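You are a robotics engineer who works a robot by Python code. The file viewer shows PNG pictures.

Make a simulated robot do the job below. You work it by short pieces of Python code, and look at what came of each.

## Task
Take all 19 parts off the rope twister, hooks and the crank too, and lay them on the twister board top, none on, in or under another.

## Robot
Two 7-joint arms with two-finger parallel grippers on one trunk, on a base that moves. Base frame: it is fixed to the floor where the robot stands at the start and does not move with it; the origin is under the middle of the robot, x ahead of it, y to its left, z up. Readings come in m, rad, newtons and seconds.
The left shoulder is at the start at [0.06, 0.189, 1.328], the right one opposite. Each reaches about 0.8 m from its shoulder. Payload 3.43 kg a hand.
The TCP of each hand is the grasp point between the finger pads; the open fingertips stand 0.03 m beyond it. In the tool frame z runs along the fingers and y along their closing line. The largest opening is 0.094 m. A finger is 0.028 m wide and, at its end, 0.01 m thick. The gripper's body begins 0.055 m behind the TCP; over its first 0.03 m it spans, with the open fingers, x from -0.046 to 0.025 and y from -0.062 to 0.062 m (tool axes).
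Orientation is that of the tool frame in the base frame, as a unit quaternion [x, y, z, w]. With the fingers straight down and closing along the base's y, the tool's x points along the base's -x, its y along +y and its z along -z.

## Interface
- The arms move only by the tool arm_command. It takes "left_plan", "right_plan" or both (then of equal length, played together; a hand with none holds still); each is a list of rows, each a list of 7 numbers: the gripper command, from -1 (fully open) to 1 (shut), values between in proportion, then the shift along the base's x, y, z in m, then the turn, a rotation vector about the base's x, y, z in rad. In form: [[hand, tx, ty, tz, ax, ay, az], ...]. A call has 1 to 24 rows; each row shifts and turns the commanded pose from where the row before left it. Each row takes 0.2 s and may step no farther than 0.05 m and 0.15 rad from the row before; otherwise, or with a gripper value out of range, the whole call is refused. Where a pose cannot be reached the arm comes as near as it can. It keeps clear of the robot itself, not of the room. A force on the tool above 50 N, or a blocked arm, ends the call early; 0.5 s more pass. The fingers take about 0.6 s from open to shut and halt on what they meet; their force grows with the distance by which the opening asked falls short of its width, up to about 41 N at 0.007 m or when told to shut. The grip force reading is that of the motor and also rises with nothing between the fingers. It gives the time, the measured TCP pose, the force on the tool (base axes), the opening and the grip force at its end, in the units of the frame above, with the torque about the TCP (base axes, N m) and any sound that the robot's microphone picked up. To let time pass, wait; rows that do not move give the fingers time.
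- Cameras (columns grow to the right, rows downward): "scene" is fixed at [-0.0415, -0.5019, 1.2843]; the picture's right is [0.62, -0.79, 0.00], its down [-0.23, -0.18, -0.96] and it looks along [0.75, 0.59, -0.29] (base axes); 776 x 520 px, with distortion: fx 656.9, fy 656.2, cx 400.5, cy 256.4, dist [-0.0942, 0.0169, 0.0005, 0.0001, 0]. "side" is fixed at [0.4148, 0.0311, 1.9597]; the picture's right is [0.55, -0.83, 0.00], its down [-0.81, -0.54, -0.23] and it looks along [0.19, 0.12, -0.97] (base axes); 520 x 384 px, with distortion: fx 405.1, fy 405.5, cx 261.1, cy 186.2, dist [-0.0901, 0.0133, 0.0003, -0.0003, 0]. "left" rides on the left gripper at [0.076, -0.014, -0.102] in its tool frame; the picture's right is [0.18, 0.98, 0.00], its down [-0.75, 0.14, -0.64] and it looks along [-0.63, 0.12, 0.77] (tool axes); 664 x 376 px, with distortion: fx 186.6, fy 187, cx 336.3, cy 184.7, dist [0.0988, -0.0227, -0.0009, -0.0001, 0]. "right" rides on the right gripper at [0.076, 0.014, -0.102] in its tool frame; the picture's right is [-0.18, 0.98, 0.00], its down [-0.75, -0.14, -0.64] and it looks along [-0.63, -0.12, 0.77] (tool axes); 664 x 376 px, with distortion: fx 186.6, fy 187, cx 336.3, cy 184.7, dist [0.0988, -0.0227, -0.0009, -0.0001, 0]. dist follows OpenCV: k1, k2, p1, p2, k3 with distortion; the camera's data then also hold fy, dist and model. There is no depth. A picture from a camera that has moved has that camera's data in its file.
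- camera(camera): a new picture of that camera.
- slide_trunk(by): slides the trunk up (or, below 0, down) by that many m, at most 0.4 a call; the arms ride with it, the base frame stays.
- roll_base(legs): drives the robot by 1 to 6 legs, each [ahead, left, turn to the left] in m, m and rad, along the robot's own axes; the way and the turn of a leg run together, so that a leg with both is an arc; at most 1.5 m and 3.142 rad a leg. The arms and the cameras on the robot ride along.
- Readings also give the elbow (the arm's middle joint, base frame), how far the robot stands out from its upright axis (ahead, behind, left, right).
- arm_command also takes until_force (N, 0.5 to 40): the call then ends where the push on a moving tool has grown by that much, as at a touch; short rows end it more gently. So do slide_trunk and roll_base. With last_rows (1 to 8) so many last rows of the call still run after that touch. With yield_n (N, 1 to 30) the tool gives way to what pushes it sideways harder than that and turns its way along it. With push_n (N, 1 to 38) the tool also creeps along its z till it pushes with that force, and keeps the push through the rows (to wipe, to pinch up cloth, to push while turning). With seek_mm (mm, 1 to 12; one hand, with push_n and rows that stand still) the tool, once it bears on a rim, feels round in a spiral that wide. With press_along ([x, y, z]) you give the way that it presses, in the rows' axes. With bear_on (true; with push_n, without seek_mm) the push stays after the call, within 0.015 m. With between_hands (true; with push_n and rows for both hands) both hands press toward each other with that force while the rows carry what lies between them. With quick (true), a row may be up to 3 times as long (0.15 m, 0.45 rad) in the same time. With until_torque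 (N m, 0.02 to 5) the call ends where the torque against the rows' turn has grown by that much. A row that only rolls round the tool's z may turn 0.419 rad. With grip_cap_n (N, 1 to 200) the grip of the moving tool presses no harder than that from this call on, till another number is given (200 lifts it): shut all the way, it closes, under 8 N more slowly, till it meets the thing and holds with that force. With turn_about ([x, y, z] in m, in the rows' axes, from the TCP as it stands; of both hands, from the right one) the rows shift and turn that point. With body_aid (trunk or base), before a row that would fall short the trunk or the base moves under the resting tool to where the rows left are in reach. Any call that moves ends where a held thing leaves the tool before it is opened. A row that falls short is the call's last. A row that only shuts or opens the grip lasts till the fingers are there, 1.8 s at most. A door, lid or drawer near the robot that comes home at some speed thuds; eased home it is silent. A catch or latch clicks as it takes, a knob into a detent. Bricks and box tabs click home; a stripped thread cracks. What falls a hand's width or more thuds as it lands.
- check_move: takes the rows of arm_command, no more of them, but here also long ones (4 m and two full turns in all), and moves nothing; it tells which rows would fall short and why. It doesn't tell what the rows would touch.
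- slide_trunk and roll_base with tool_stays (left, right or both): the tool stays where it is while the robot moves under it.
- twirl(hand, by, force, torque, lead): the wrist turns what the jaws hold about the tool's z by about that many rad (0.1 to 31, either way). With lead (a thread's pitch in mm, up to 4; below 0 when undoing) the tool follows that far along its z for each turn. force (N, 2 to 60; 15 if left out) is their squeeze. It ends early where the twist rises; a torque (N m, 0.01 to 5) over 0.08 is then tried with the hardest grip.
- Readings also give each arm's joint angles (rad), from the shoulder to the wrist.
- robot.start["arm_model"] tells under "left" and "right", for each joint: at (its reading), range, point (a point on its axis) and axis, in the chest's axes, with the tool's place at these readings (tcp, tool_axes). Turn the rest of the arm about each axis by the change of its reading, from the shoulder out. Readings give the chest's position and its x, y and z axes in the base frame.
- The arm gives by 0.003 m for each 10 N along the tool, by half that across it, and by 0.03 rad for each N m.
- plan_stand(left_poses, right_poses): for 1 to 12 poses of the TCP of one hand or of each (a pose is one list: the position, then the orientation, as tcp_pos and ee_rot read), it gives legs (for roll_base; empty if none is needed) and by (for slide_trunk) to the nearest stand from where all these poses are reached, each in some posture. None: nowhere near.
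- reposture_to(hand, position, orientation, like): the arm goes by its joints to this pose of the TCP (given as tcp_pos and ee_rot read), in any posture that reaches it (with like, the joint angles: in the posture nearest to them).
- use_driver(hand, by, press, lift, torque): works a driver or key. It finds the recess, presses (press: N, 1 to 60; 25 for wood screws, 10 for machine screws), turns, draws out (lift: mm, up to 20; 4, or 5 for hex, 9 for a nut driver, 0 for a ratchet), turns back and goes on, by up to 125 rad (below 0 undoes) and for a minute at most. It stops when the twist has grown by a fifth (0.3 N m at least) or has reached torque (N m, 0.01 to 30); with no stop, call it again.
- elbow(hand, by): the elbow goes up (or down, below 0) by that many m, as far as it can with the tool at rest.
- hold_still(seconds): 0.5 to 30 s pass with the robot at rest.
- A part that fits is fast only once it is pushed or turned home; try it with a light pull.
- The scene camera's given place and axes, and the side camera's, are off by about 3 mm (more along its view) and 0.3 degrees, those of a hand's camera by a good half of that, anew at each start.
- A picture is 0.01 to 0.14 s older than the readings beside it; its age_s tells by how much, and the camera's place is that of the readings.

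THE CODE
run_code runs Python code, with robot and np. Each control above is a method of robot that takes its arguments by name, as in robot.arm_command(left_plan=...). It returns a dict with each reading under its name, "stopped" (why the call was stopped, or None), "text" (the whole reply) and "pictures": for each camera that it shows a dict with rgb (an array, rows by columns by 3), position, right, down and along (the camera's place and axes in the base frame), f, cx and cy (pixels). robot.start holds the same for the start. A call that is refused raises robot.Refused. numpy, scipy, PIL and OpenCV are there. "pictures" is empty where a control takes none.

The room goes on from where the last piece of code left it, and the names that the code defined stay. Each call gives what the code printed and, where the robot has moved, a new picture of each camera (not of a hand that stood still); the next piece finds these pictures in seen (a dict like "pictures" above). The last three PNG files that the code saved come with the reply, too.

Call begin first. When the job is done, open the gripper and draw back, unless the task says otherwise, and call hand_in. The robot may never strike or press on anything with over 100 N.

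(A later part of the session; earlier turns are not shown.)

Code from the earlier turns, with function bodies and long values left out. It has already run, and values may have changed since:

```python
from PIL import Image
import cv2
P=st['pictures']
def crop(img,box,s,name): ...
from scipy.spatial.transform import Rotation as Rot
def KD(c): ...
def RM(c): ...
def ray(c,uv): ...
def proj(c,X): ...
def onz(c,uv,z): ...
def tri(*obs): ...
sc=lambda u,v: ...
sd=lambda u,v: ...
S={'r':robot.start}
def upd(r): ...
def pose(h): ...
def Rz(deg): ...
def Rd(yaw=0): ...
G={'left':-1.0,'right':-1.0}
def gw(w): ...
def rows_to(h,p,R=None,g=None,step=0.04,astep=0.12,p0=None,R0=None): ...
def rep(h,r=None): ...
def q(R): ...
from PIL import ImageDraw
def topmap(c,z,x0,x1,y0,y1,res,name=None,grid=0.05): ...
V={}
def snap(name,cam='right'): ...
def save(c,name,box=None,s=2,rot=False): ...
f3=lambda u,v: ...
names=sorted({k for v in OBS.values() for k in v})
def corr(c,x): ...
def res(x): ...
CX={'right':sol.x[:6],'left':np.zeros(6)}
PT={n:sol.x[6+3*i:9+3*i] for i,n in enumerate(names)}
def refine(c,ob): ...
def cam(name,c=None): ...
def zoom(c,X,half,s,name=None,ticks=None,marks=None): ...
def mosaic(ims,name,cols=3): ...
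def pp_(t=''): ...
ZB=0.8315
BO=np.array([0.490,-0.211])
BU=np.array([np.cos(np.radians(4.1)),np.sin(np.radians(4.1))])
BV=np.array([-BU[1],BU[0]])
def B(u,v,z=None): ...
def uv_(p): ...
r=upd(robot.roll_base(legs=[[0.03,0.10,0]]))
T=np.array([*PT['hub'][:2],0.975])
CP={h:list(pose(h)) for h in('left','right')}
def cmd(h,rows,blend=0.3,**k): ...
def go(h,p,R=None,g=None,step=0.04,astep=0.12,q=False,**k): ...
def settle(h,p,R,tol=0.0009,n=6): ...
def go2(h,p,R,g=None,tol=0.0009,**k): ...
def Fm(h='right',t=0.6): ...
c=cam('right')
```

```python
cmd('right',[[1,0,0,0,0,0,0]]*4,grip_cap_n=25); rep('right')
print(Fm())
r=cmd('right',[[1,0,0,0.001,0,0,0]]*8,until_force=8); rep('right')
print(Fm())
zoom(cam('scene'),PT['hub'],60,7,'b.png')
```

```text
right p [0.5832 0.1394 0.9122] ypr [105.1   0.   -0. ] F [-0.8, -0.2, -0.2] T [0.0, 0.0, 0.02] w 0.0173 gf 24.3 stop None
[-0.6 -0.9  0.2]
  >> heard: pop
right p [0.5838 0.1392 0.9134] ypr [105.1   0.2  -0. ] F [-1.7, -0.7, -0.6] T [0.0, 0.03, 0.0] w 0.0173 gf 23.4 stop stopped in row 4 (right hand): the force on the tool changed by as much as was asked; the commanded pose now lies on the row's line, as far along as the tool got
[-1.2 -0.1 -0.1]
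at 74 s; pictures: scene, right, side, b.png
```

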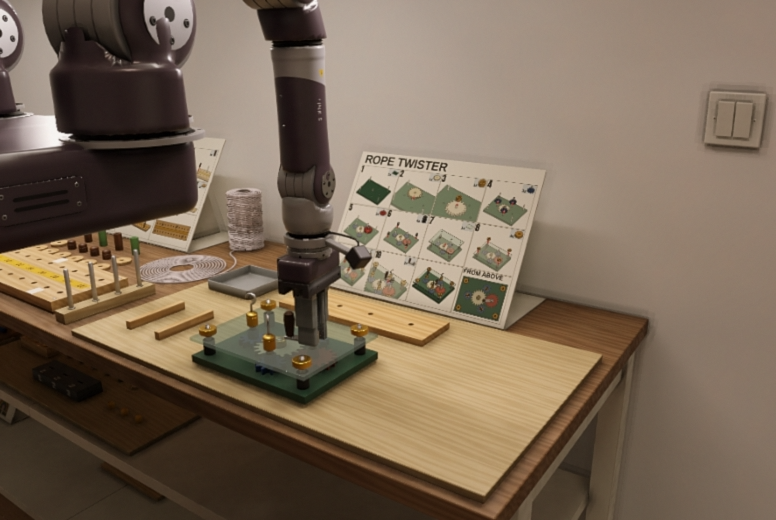

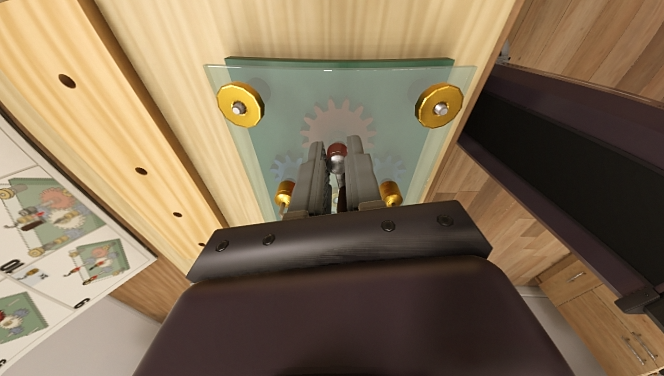

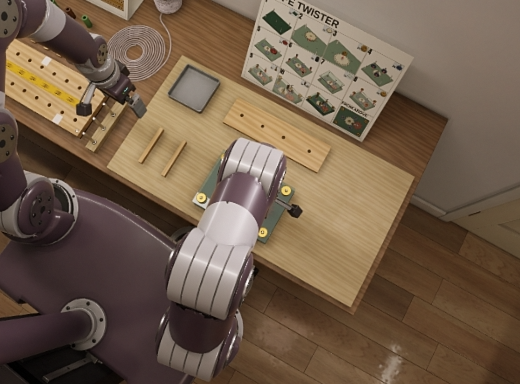

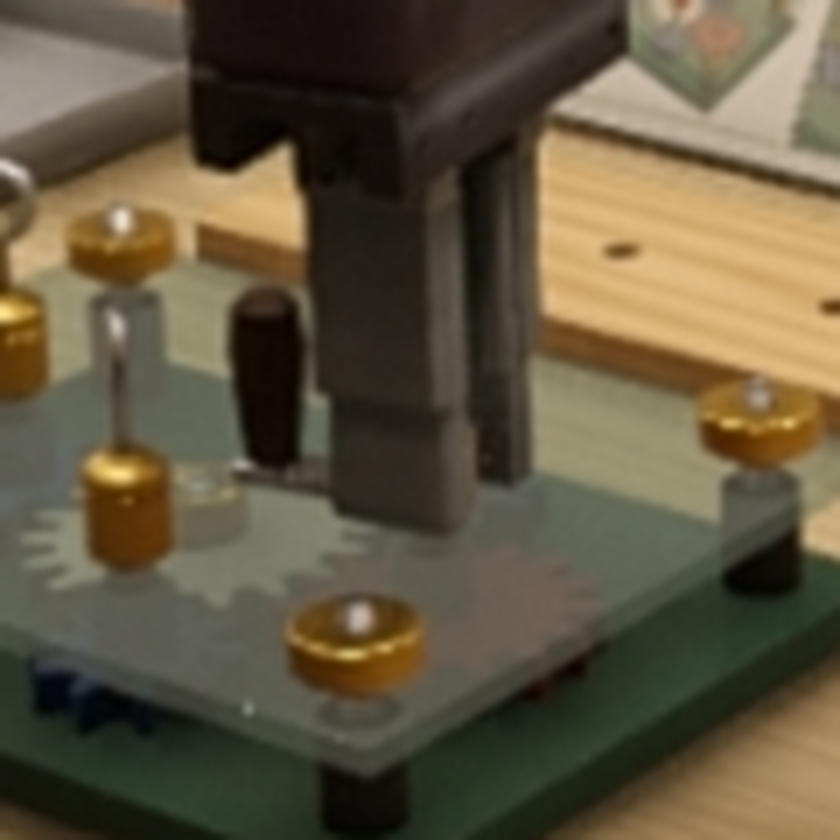

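```python
r=go('right',(0.5828,0.1394,0.945),Rd(105),step=0.002,until_force=8)
print(Fm())
zoom(cam('scene'),PT['hub'],60,7,'b.png')
```

```text
right p [0.5827 0.1399 0.9448] ypr [105.   -0.5   0.2] F [0.4, 0.6, -0.4] T [-0.01, -0.01, -0.01] w 0.0173 gf 23.5 stop None
[-0.2 -0.6 -0.4]
at 78 s; pictures: scene, right, side, b.png
```

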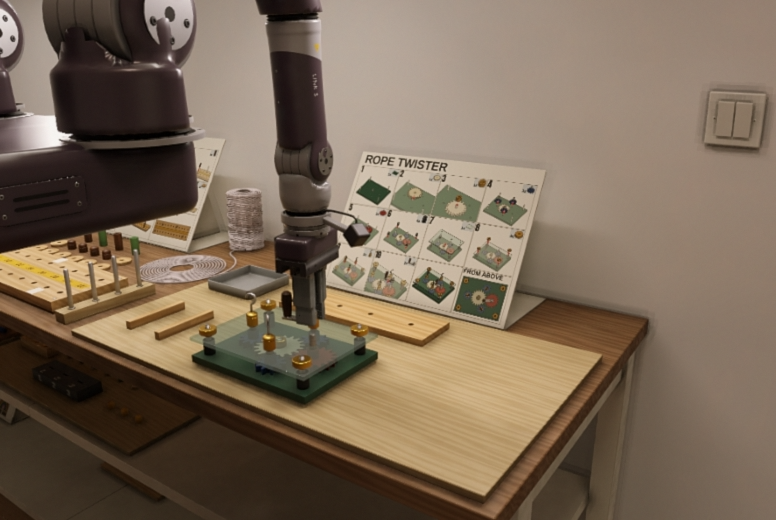

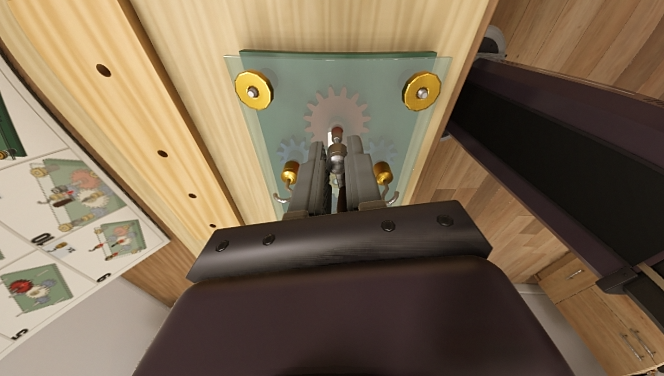

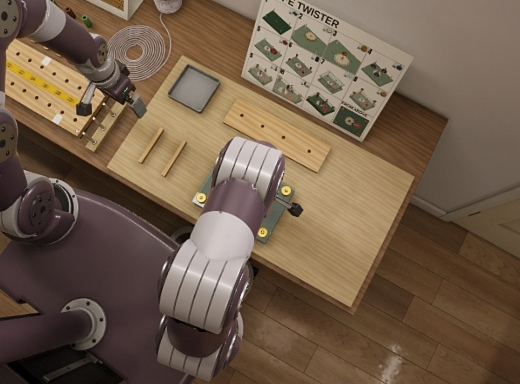

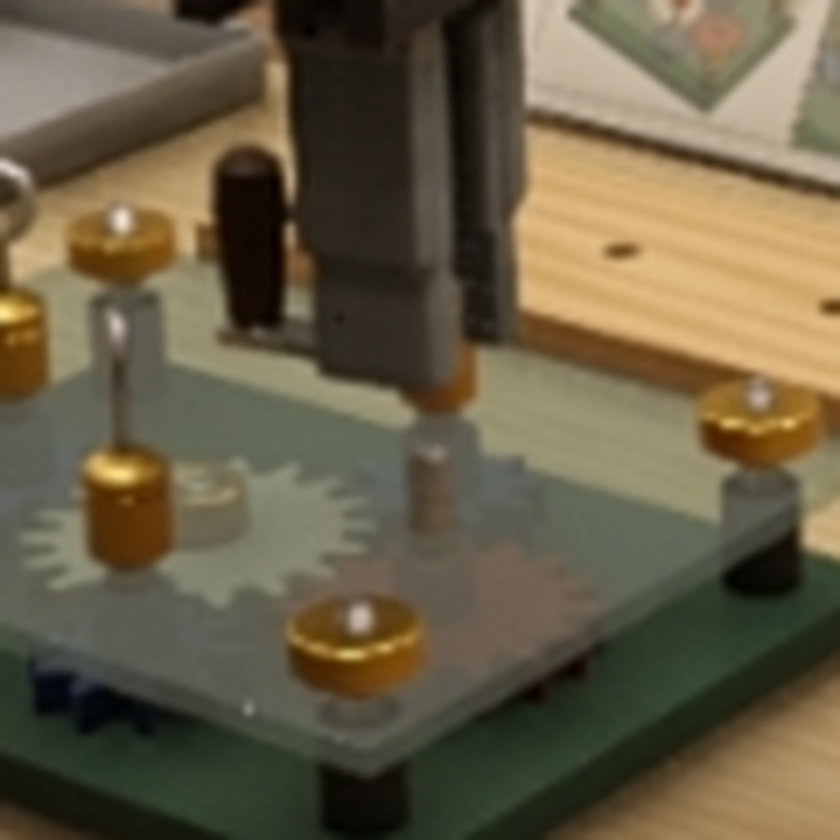

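```python
def bmap(c,z,u0,u1,v0,v1,res,name=None,grid=0.05,circles=None):
    us=np.arange(u1,u0,-res); vs=np.arange(v1,v0,-res)
    U,W=np.meshgrid(us,vs,indexing='ij')
    Pn=np.stack([BO[0]+U*BU[0]+W*BV[0],BO[1]+U*BU[1]+W*BV[1],np.full_like(U,z)],-1).reshape(-1,3)
    Yc=(Pn-c['position'])@RM(c).T
    K,D=KD(c)
    x=Yc[:,0]/Yc[:,2];y=Yc[:,1]/Yc[:,2];r2=x*x+y*y
    k=1+D[0]*r2+D[1]*r2*r2
    xd=x*k+2*D[2]*x*y+D[3]*(r2+2*x*x); yd=y*k+D[2]*(r2+2*y*y)+2*D[3]*x*y
    u=K[0,0]*xd+K[0,2];v=K[1,1]*yd+K[1,2]
    bad=(Yc[:,2]<0.01)|(r2>4.0);u[bad]=-10
    I=Image.fromarray(cv2.remap(c['rgb'],u.reshape(U.shape).astype('f4'),v.reshape(U.shape).astype('f4'),cv2.INTER_CUBIC))
    d=ImageDraw.Draw(I,'RGBA')
    if grid:
        for gx in np.arange(np.ceil(u0/grid)*grid,u1,grid):
            r=(u1-gx)/res; d.line([(0,r),(I.width,r)],fill=(0,255,255,70)); d.text((2,r),'%.3f'%gx,fill=(255,0,0,255))
        for gy in np.arange(np.ceil(v0/grid)*grid,v1,grid):
            cc=(v1-gy)/res; d.line([(cc,0),(cc,I.height)],fill=(0,255,255,70)); d.text((cc+2,2),'%.3f'%gy,fill=(255,0,0,255))
    for (a,b,rr) in (circles or []):
        d.ellipse([((v1-b-rr)/res,(u1-a-rr)/res),((v1-b+rr)/res,(u1-a+rr)/res)],outline=(255,0,255,255))
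    if name:I.save(name)
    return I
go('right',(0.5828,0.1394,1.0),Rd(105))
bmap(cam('side',P['side']),ZB,-0.06,0.48,-0.06,0.86,0.0007,'a.png')
def reach(h,p,R):
    d=np.array(p)-CP[h][0]; a=(R*CP[h][1].inv()).as_rotvec()
    return robot.check_move(**{h+'_plan':[[G[h],*map(float,d),*map(float,a)]]})['text']
for u,v in [(0.05,0.56),(0.24,0.58),(0.24,0.45),(0.24,0.3),(0.24,0.05),(0.3,0.05),(0.33,0.18),(0.37,0.18),(0.37,0.08)]:
    print(u,v,B(u,v),reach('right',B(u,v,0.865),Rd(60))[:110])
```

```text
right p [0.5815 0.1381 1.0002] ypr [105.1  -0.3  -0. ] F [0.8, -0.8, 0.1] T [-0.02, 0.07, 0.03] w 0.0173 gf 23.8 stop None
0.05 0.56 [0.4998 0.3511] every row is in reach
0.24 0.58 [0.6879 0.3847] every row is in reach
0.24 0.45 [0.6972 0.255 ] every row is in reach
0.24 0.3 [0.7079 0.1054] every row is in reach
0.24 0.05 [ 0.7258 -0.144 ] every row is in reach
0.3 0.05 [ 0.7857 -0.1397] every row is in reach
0.33 0.18 [ 0.8063 -0.0079] every row is in reach
0.37 0.18 [ 0.8462 -0.005 ] right hand would fall short: row 1 (row 1: joint 6 at its end (1 is at the shoulder); short by 0.023 m and 0.0
0.37 0.08 [ 0.8533 -0.1048] right hand would fall short: row 1 (row 1: joint 6 at its end (1 is at the shoulder); short by 0.053 m and 0.1
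at 79 s; pictures: scene, right, side, a.png
```

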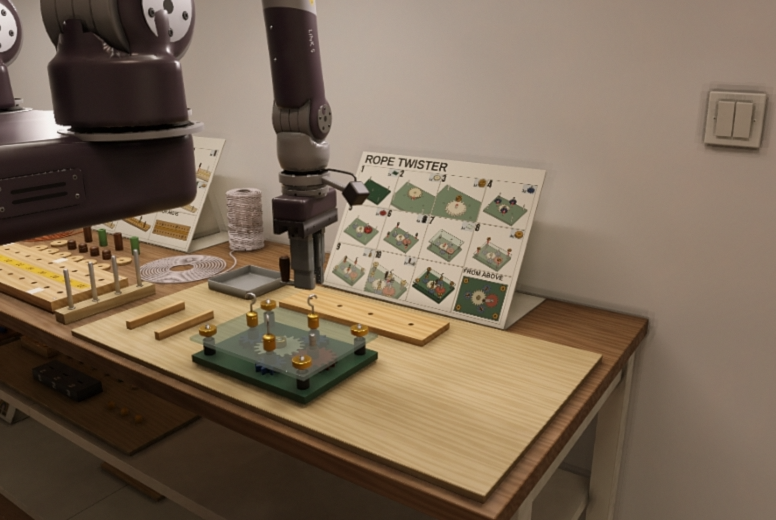

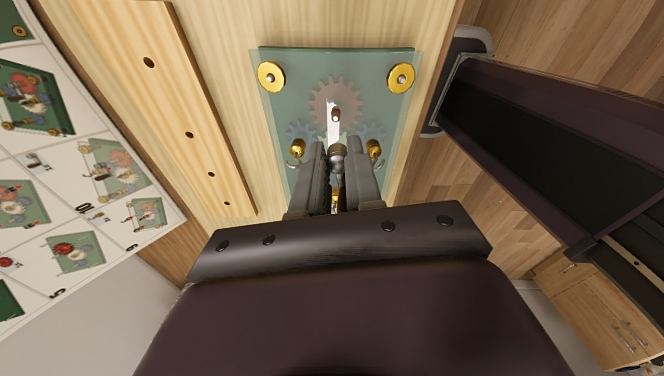

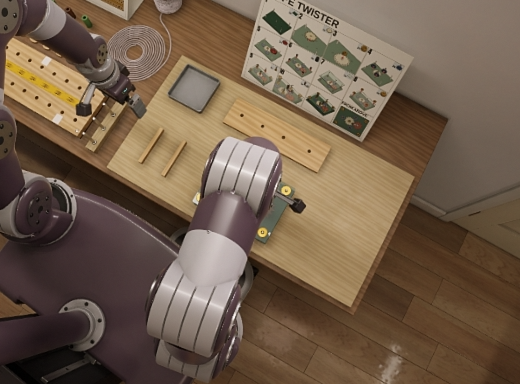

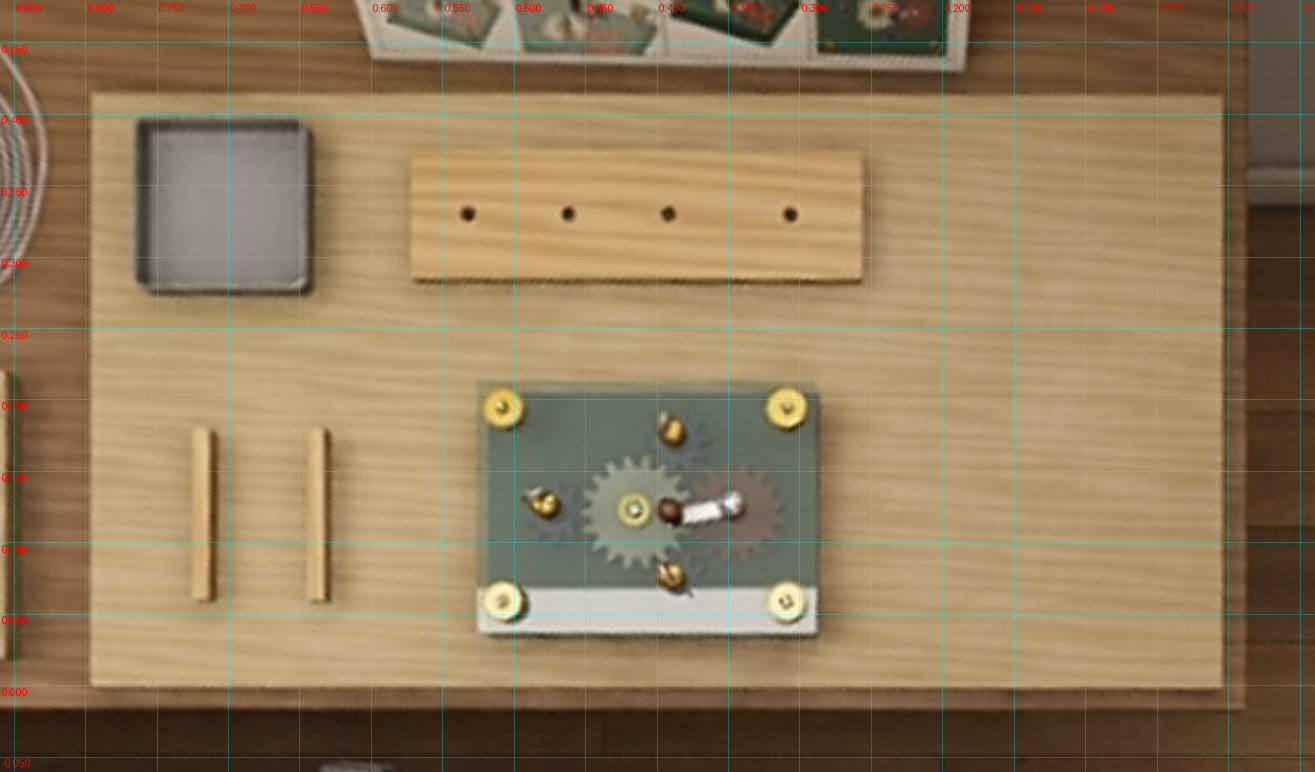

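```python
CP['left']=list(pose('left'))
go('left',(0.50,0.66,1.12),Rd(0))
def setdown(h,xy,R,zc,wopen,zt=1.0,f=2.5,zup=None,look=None):
    # zc: expected TCP z at contact
    r=go(h,(*CP[h][0][:2],max(zt,CP[h][0][2])),q=True); assert not r['stopped']
    r=go(h,(*xy,CP[h][0][2]),R,q=True,step=0.03); assert not r['stopped']
    r=go(h,(*xy,zc+0.03),R,q=True,step=0.025); assert not r['stopped']
    r=go(h,(*xy,zc+0.006),R,q=True,step=0.005,until_force=4); assert not r['stopped']
    r=cmd(h,[[G[h],0,0,-0.0007,0,0,0]]*20,until_force=f); rep(h)
    return r
def release(h,w,up=0.08):
    w0=S['r'][h+'_grip_width']
    cmd(h,[[gw(w0+0.004),0,0,0,0,0,0]]*2+[[gw(w),0,0,0,0,0,0]]*2)
    p=CP[h][0]
    r=go(h,p+[0,0,0.03],step=0.006,q=True)
    r=go(h,p+[0,0,up],step=0.03)
r=setdown('right',B(0.045,0.552),Rd(94),0.868,0.032)
c=cam('right'); zoom(c,pose('right')[0]-[0,0,0.03],80,5,'a.png')
```

```text
left p [0.4992 0.6587 1.1223] ypr [-0.1  0.  -0.1] F [0.3, 0.1, 1.0] T [-0.01, 0.01, 0.02] w 0.0939 gf 0.1 stop None
right p [0.4964 0.343  0.8651] ypr [93.8 -0.1  0.1] F [0.0, 0.8, 0.0] T [-0.01, -0.02, 0.02] w 0.0173 gf 23.7 stop stopped in row 16 (right hand): the force on the tool changed by as much as was asked; the commanded pose now lies on the row's line, as far along as the tool got
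at 91 s; pictures: scene, right, left, side, a.png
```

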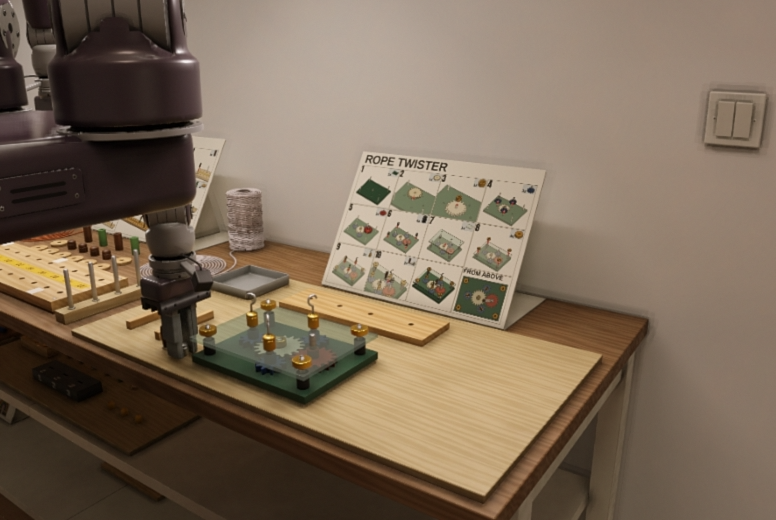

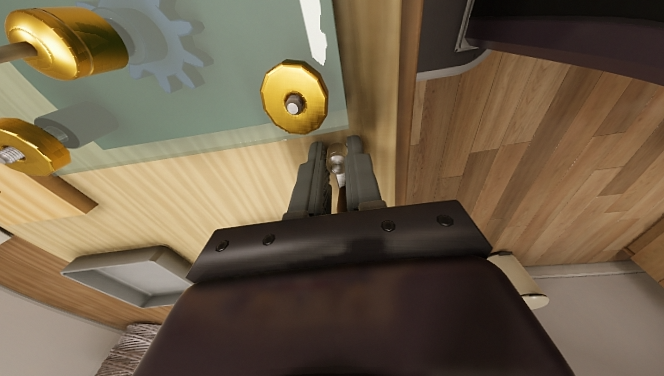

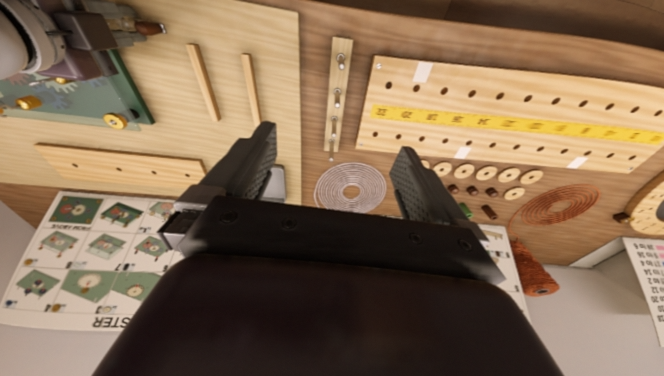

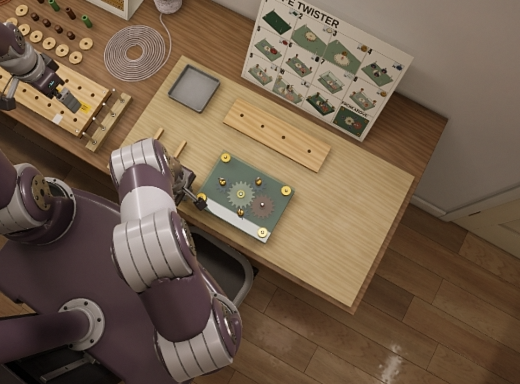

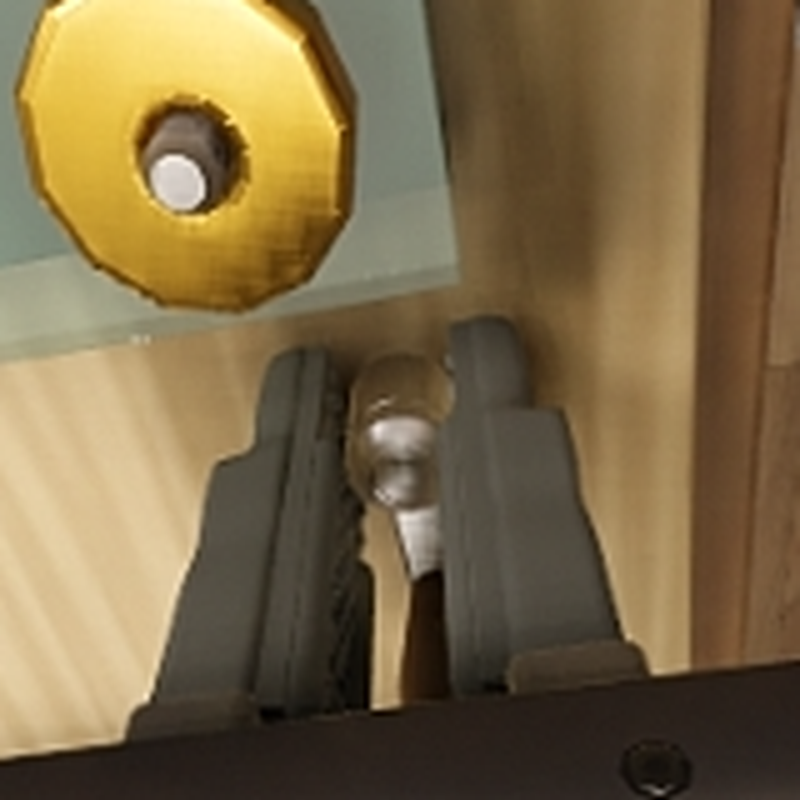

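```python
release('right',0.034,up=0.13)
c=cam('right'); zoom(c,B(0.045,0.57,0.84),60,6,'a.png')
go2('right',(*PT['hL'][:2],0.985),Rd(30),g=gw(0.04))
c=cam('right'); zoom(c,PT['hL'],70,6,'b.png',marks=[PT[n] for n in names])
zoom(cam('scene'),B(0.045,0.57,0.85),40,8,'c.png')
```

```text
right p [0.4965 0.3427 0.9951] ypr [93.9 -0.1  0.1] F [0.8, -0.5, 0.5] T [0.03, 0.03, 0.01] w 0.0341 gf 0.1 stop None
right p [0.5743 0.2617 0.9841] ypr [29.7 -0.2  0.3] F [-0.3, -0.2, -0.9] T [0.02, -0.02, -0.01] w 0.04 gf 0.1 stop None
at 98 s; pictures: scene, right, side, a.png, b.png, c.png
```

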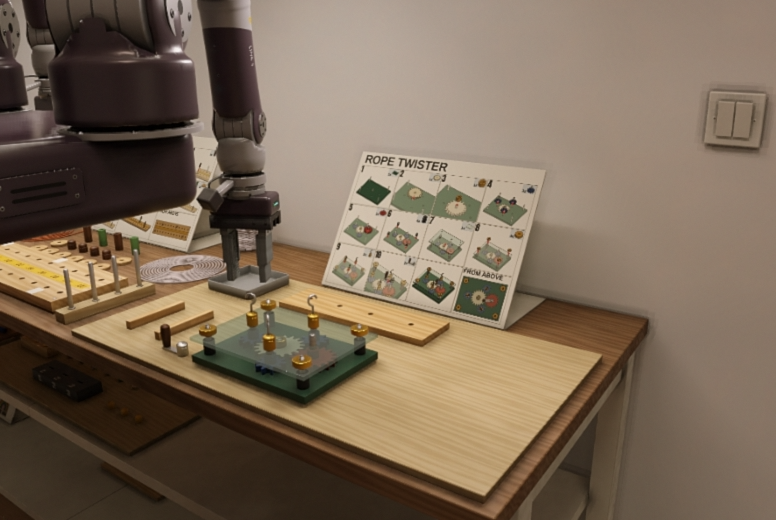

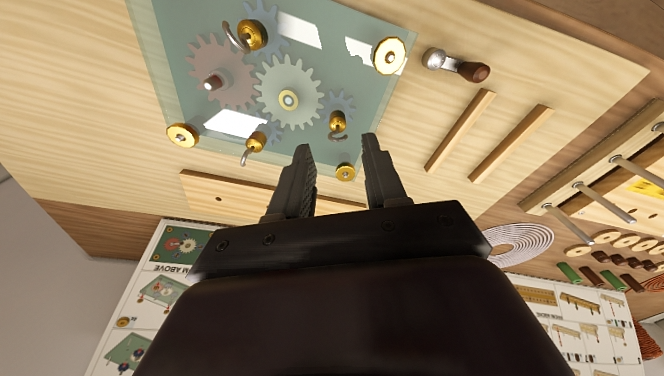

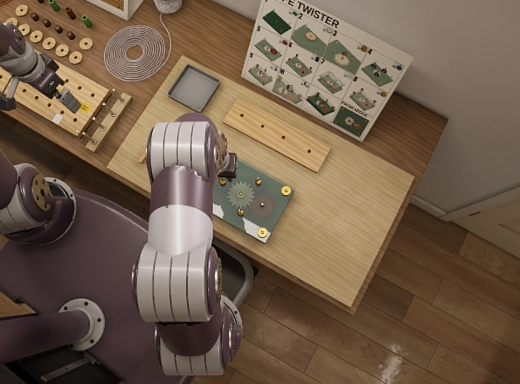

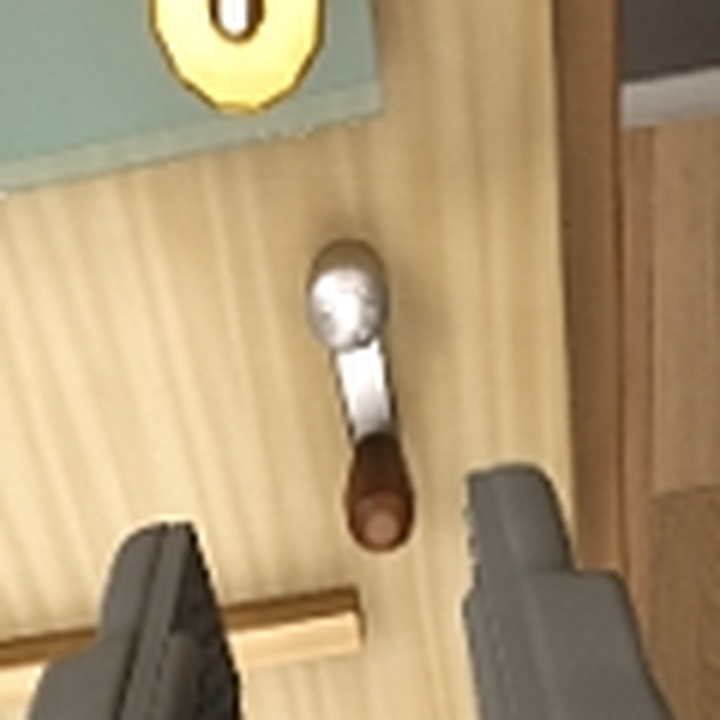

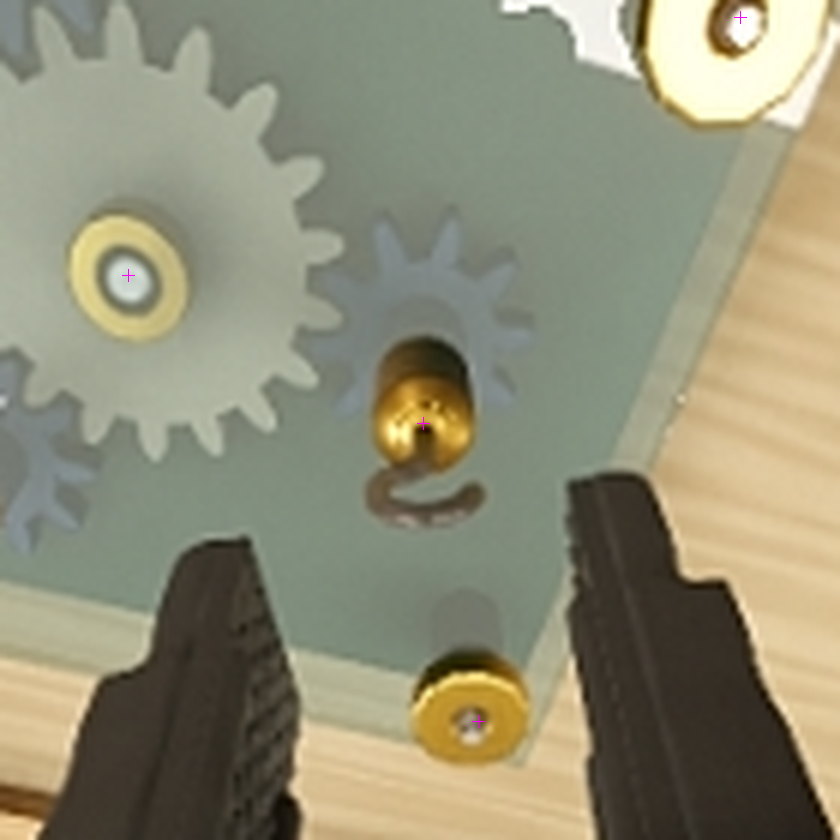

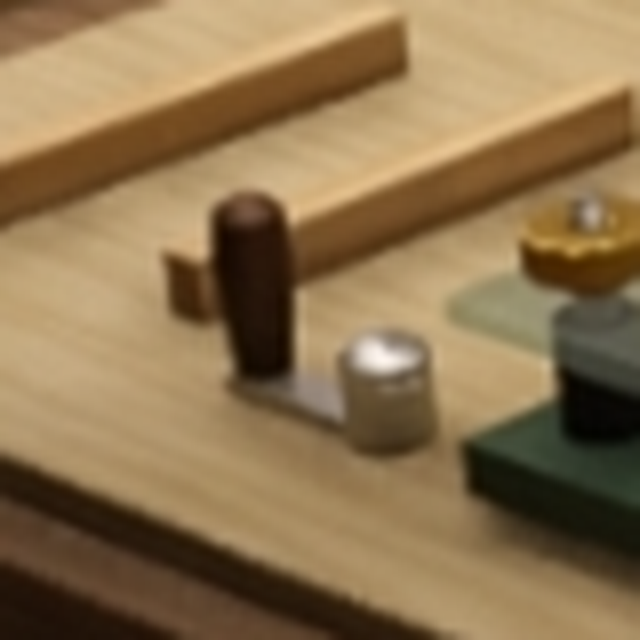

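```python
cn=cam('right')
def loc(c,X,z,half=0.025,res=0.00015):
    return topmap(c,z,X[0]-half,X[0]+half,X[1]-half,X[1]+half,res,grid=0.01)
ims=[]
for n,vs in [('hL',[cn,'v7','v2']),('hB',[cn,'v4','v3']),('hF',[cn,'v2','v3'])]:
    for v in vs:
        c=v if isinstance(v,dict) else corr(V[v],CX['right'])
        ims.append(loc(c,PT[n],0.926))
mosaic(ims,'a.png')
```

```text
at 98 s; pictures: a.png
```

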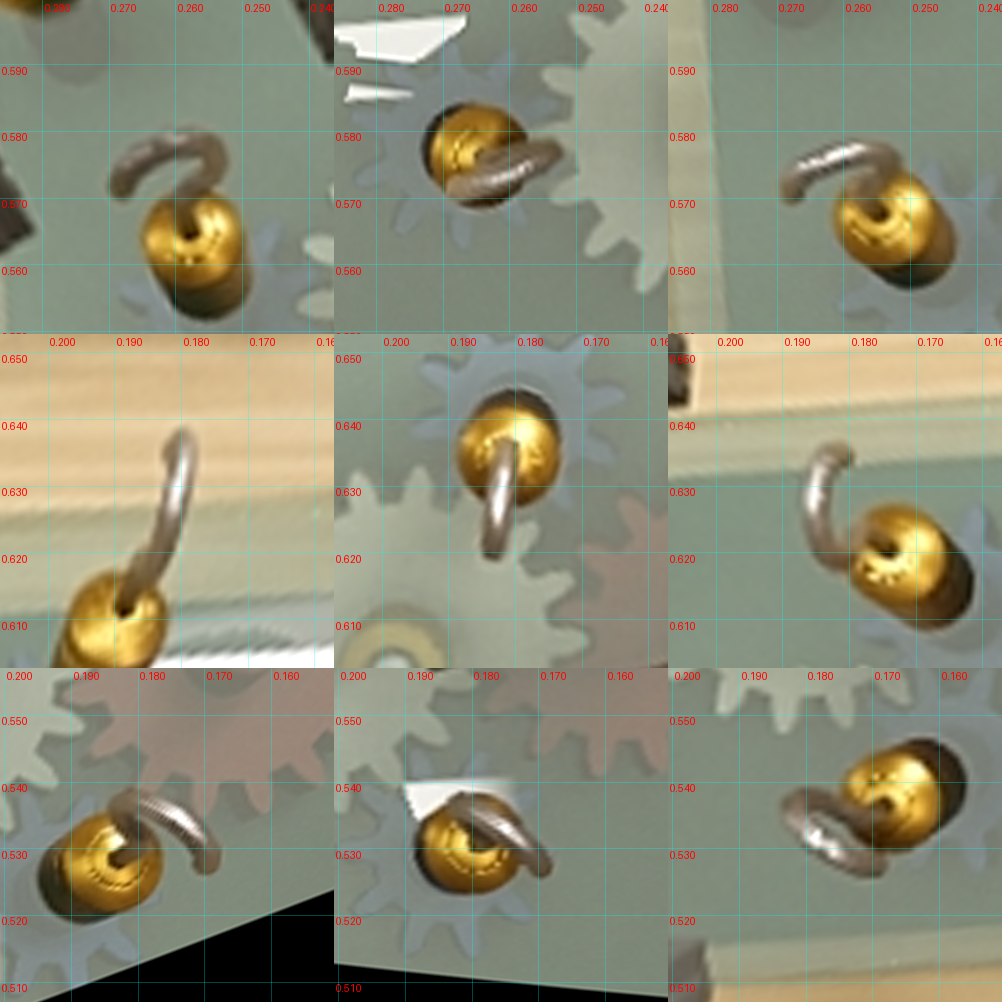

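```python
def approach(h,xy,R,zg,w,zt=0.985,zslow=None):
    if CP[h][0][2]<zt-0.002:
        r=go(h,(*CP[h][0][:2],zt),q=True); assert not r['stopped']
    r=go(h,(*xy,zt),R,g=gw(w),q=True,step=0.03); assert not r['stopped']
    zs=zslow or zg+0.06
    if zs<zt-0.003:
        r=go(h,(*xy,zs),R,q=True,step=0.02); assert not r['stopped']
    settle(h,(*xy,min(zs,zt)),R,tol=0.0015,n=2)
    go2(h,(*xy,zg),R,step=0.005,until_force=4)
def grip(h,f):
    cmd(h,[[1,0,0,0,0,0,0]]*4,grip_cap_n=f); rep(h)
def pull(h,dz,f=15,step=0.001):
    xy=CP[h][0][:2].copy()
    r=cmd(h,[[G[h],0,0,step,0,0,0]]*int(round(dz/step)),until_force=f); rep(h); return r
approach('right',PT['hL'][:2],Rd(109),0.913,0.034)
c=cam('right'); zoom(c,PT['hL'],60,6,'a.png')
grip('right',25)
r=pull('right',0.008,f=14)
zoom(cam('scene'),PT['hL'],50,7,'b.png')
```

```text
right p [0.5752 0.261  0.9136] ypr [109.1  -0.1   0.2] F [0.1, -0.5, -0.3] T [0.01, -0.02, 0.03] w 0.0341 gf 0.1 stop None
right p [0.5752 0.2615 0.914 ] ypr [108.9   0.1   0.1] F [0.0, -1.8, 3.4] T [-0.02, -0.01, 0.02] w 0.0172 gf 21.8 stop None
  >> heard: pop
right p [0.5751 0.2605 0.9219] ypr [108.9   0.2  -0. ] F [0.3, 0.5, -0.4] T [0.01, 0.01, -0.01] w 0.0172 gf 21.8 stop None
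at 110 s; pictures: scene, right, side, a.png, b.png
```

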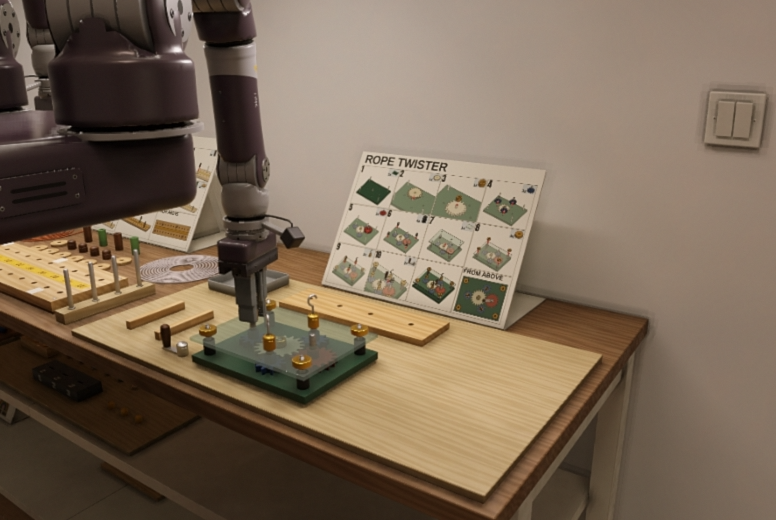

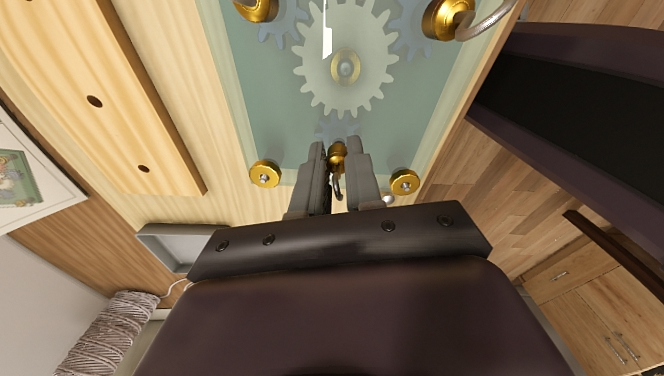

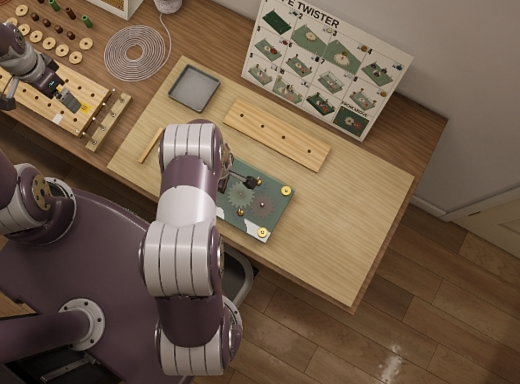

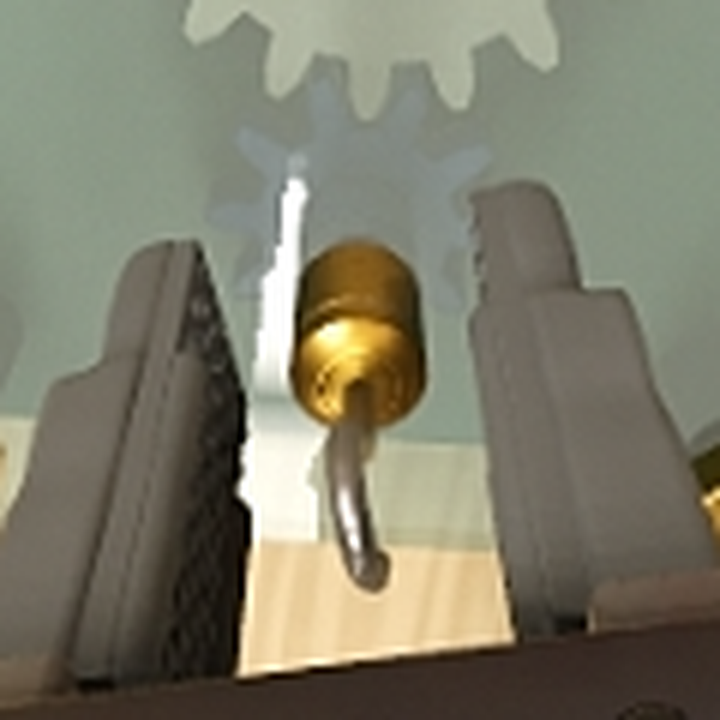

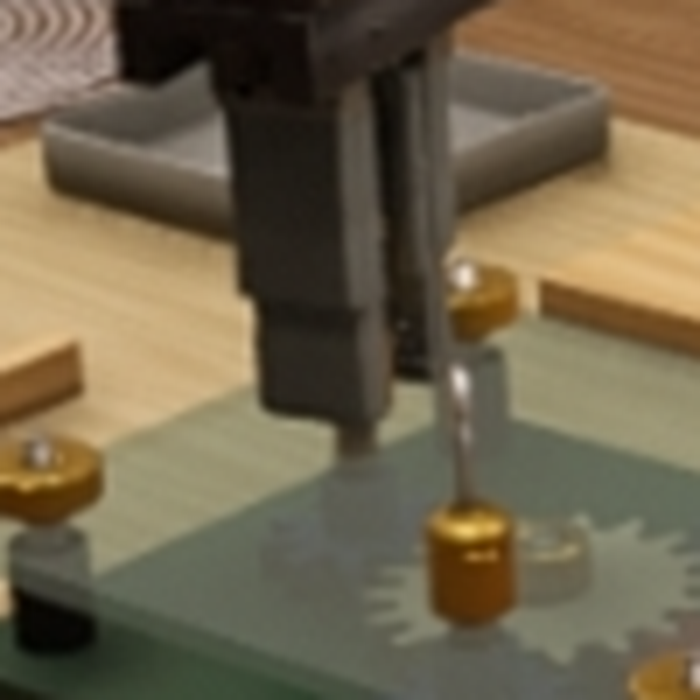

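```python
def lift(h,z,f=8,step=0.002):
    r=go(h,(*CP[h][0][:2],z),step=step,until_force=f); assert not r['stopped']
lift('right',0.945)
r=setdown('right',B(0.105,0.595),Rd(94),0.866,0.03)
assert r['stopped']
release('right',0.032,up=0.12)
c=cam('right'); zoom(c,B(0.105,0.595,0.85),60,6,'a.png')
zoom(cam('scene'),B(0.105,0.595,0.85),40,8,'c.png')
```

```text
right p [0.5753 0.261  0.9448] ypr [108.9   0.2  -0. ] F [-0.3, -0.3, -0.1] T [-0.06, -0.01, 0.02] w 0.0172 gf 21.9 stop None
right p [0.5512 0.3915 0.8659] ypr [93.9 -0.1  0.1] F [-0.3, 0.2, -0.3] T [-0.01, 0.0, 0.03] w 0.0172 gf 21.7 stop stopped in row 11 (right hand): the force on the tool changed by as much as was asked; the commanded pose now lies on the row's line, as far along as the tool got
right p [0.551  0.3937 0.9869] ypr [93.9  0.  -0. ] F [-0.5, -0.6, 0.7] T [0.01, -0.02, 0.02] w 0.0317 gf 0.0 stop None
at 124 s; pictures: scene, right, side, a.png, c.png
```

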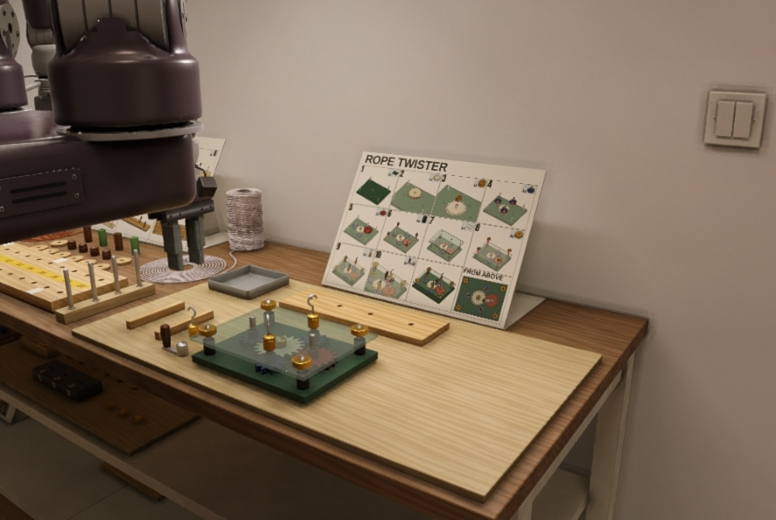

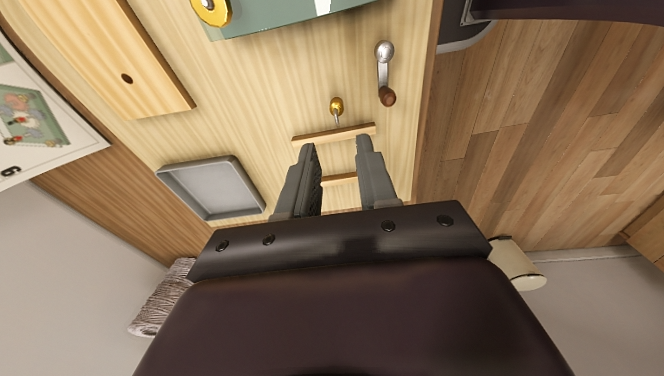

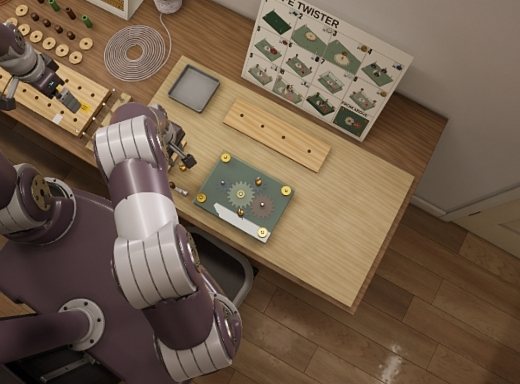

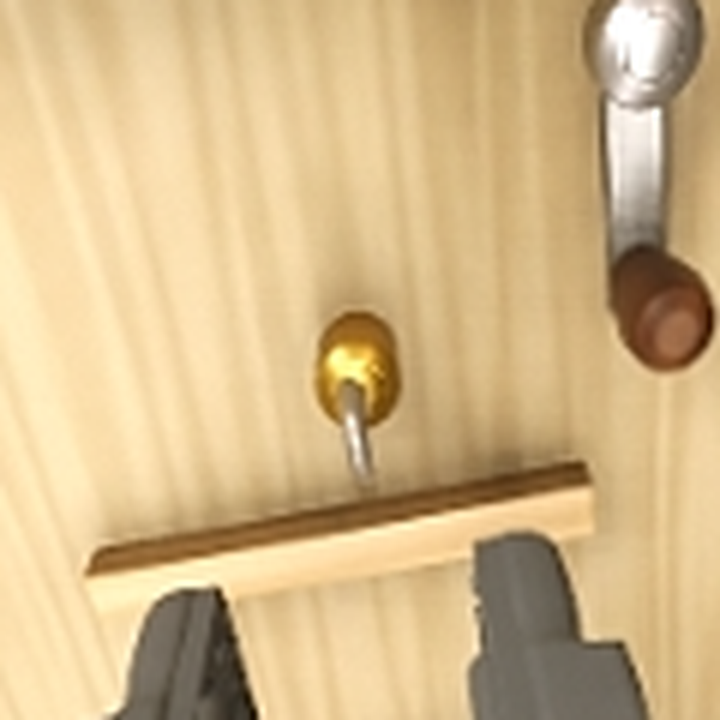

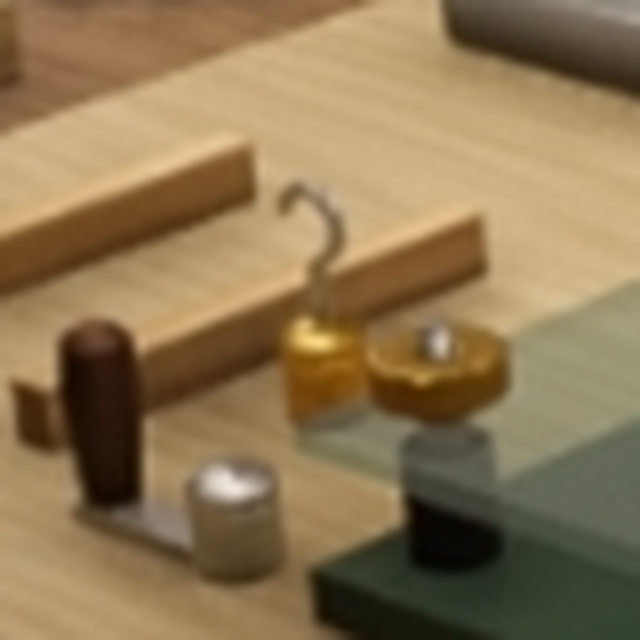

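```python
approach('right',PT['hF'][:2],Rd(52),0.913,0.034)
c=cam('right'); zoom(c,PT['hF'],60,6,'a.png')
grip('right',25); assert 0.015<S['r']['right_grip_width']<0.019
r=pull('right',0.008,f=14); assert not r['stopped']
lift('right',0.945)
r=setdown('right',B(0.16,0.595),Rd(94),0.866,0.03)
assert r['stopped']
release('right',0.032,up=0.12)
zoom(cam('scene'),B(0.13,0.595,0.85),50,8,'c.png')
```

```text
right p [0.5325 0.1756 0.9137] ypr [52.1  0.1 -0.1] F [0.1, -0.3, 0.4] T [0.0, 0.04, 0.01] w 0.0333 gf 0.0 stop None
right p [0.5322 0.1759 0.9136] ypr [52.   0.1 -0.1] F [-0.7, -1.0, 1.4] T [-0.04, 0.01, -0.06] w 0.0175 gf 22.9 stop None
  >> heard: pop
right p [0.5323 0.1758 0.9203] ypr [52.2  0.1 -0.1] F [0.2, 0.0, -0.2] T [-0.02, -0.02, 0.0] w 0.0175 gf 23.2 stop None
right p [0.5334 0.1759 0.944 ] ypr [52.2  0.1 -0.1] F [0.5, 0.3, -0.3] T [-0.01, -0.03, -0.02] w 0.0175 gf 23.5 stop None
right p [0.6065 0.3953 0.8657] ypr [94.1 -0.  -0.2] F [0.1, 0.1, 0.5] T [-0.01, 0.01, 0.03] w 0.0175 gf 22.9 stop stopped in row 11 (right hand): the force on the tool changed by as much as was asked; the commanded pose now lies on the row's line, as far along as the tool got
right p [0.6076 0.3941 0.9869] ypr [94.  -0.4 -0.1] F [-0.2, 0.2, 0.7] T [0.0, -0.03, -0.02] w 0.0324 gf 0.1 stop None
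at 150 s; pictures: scene, right, side, a.png, c.png
```

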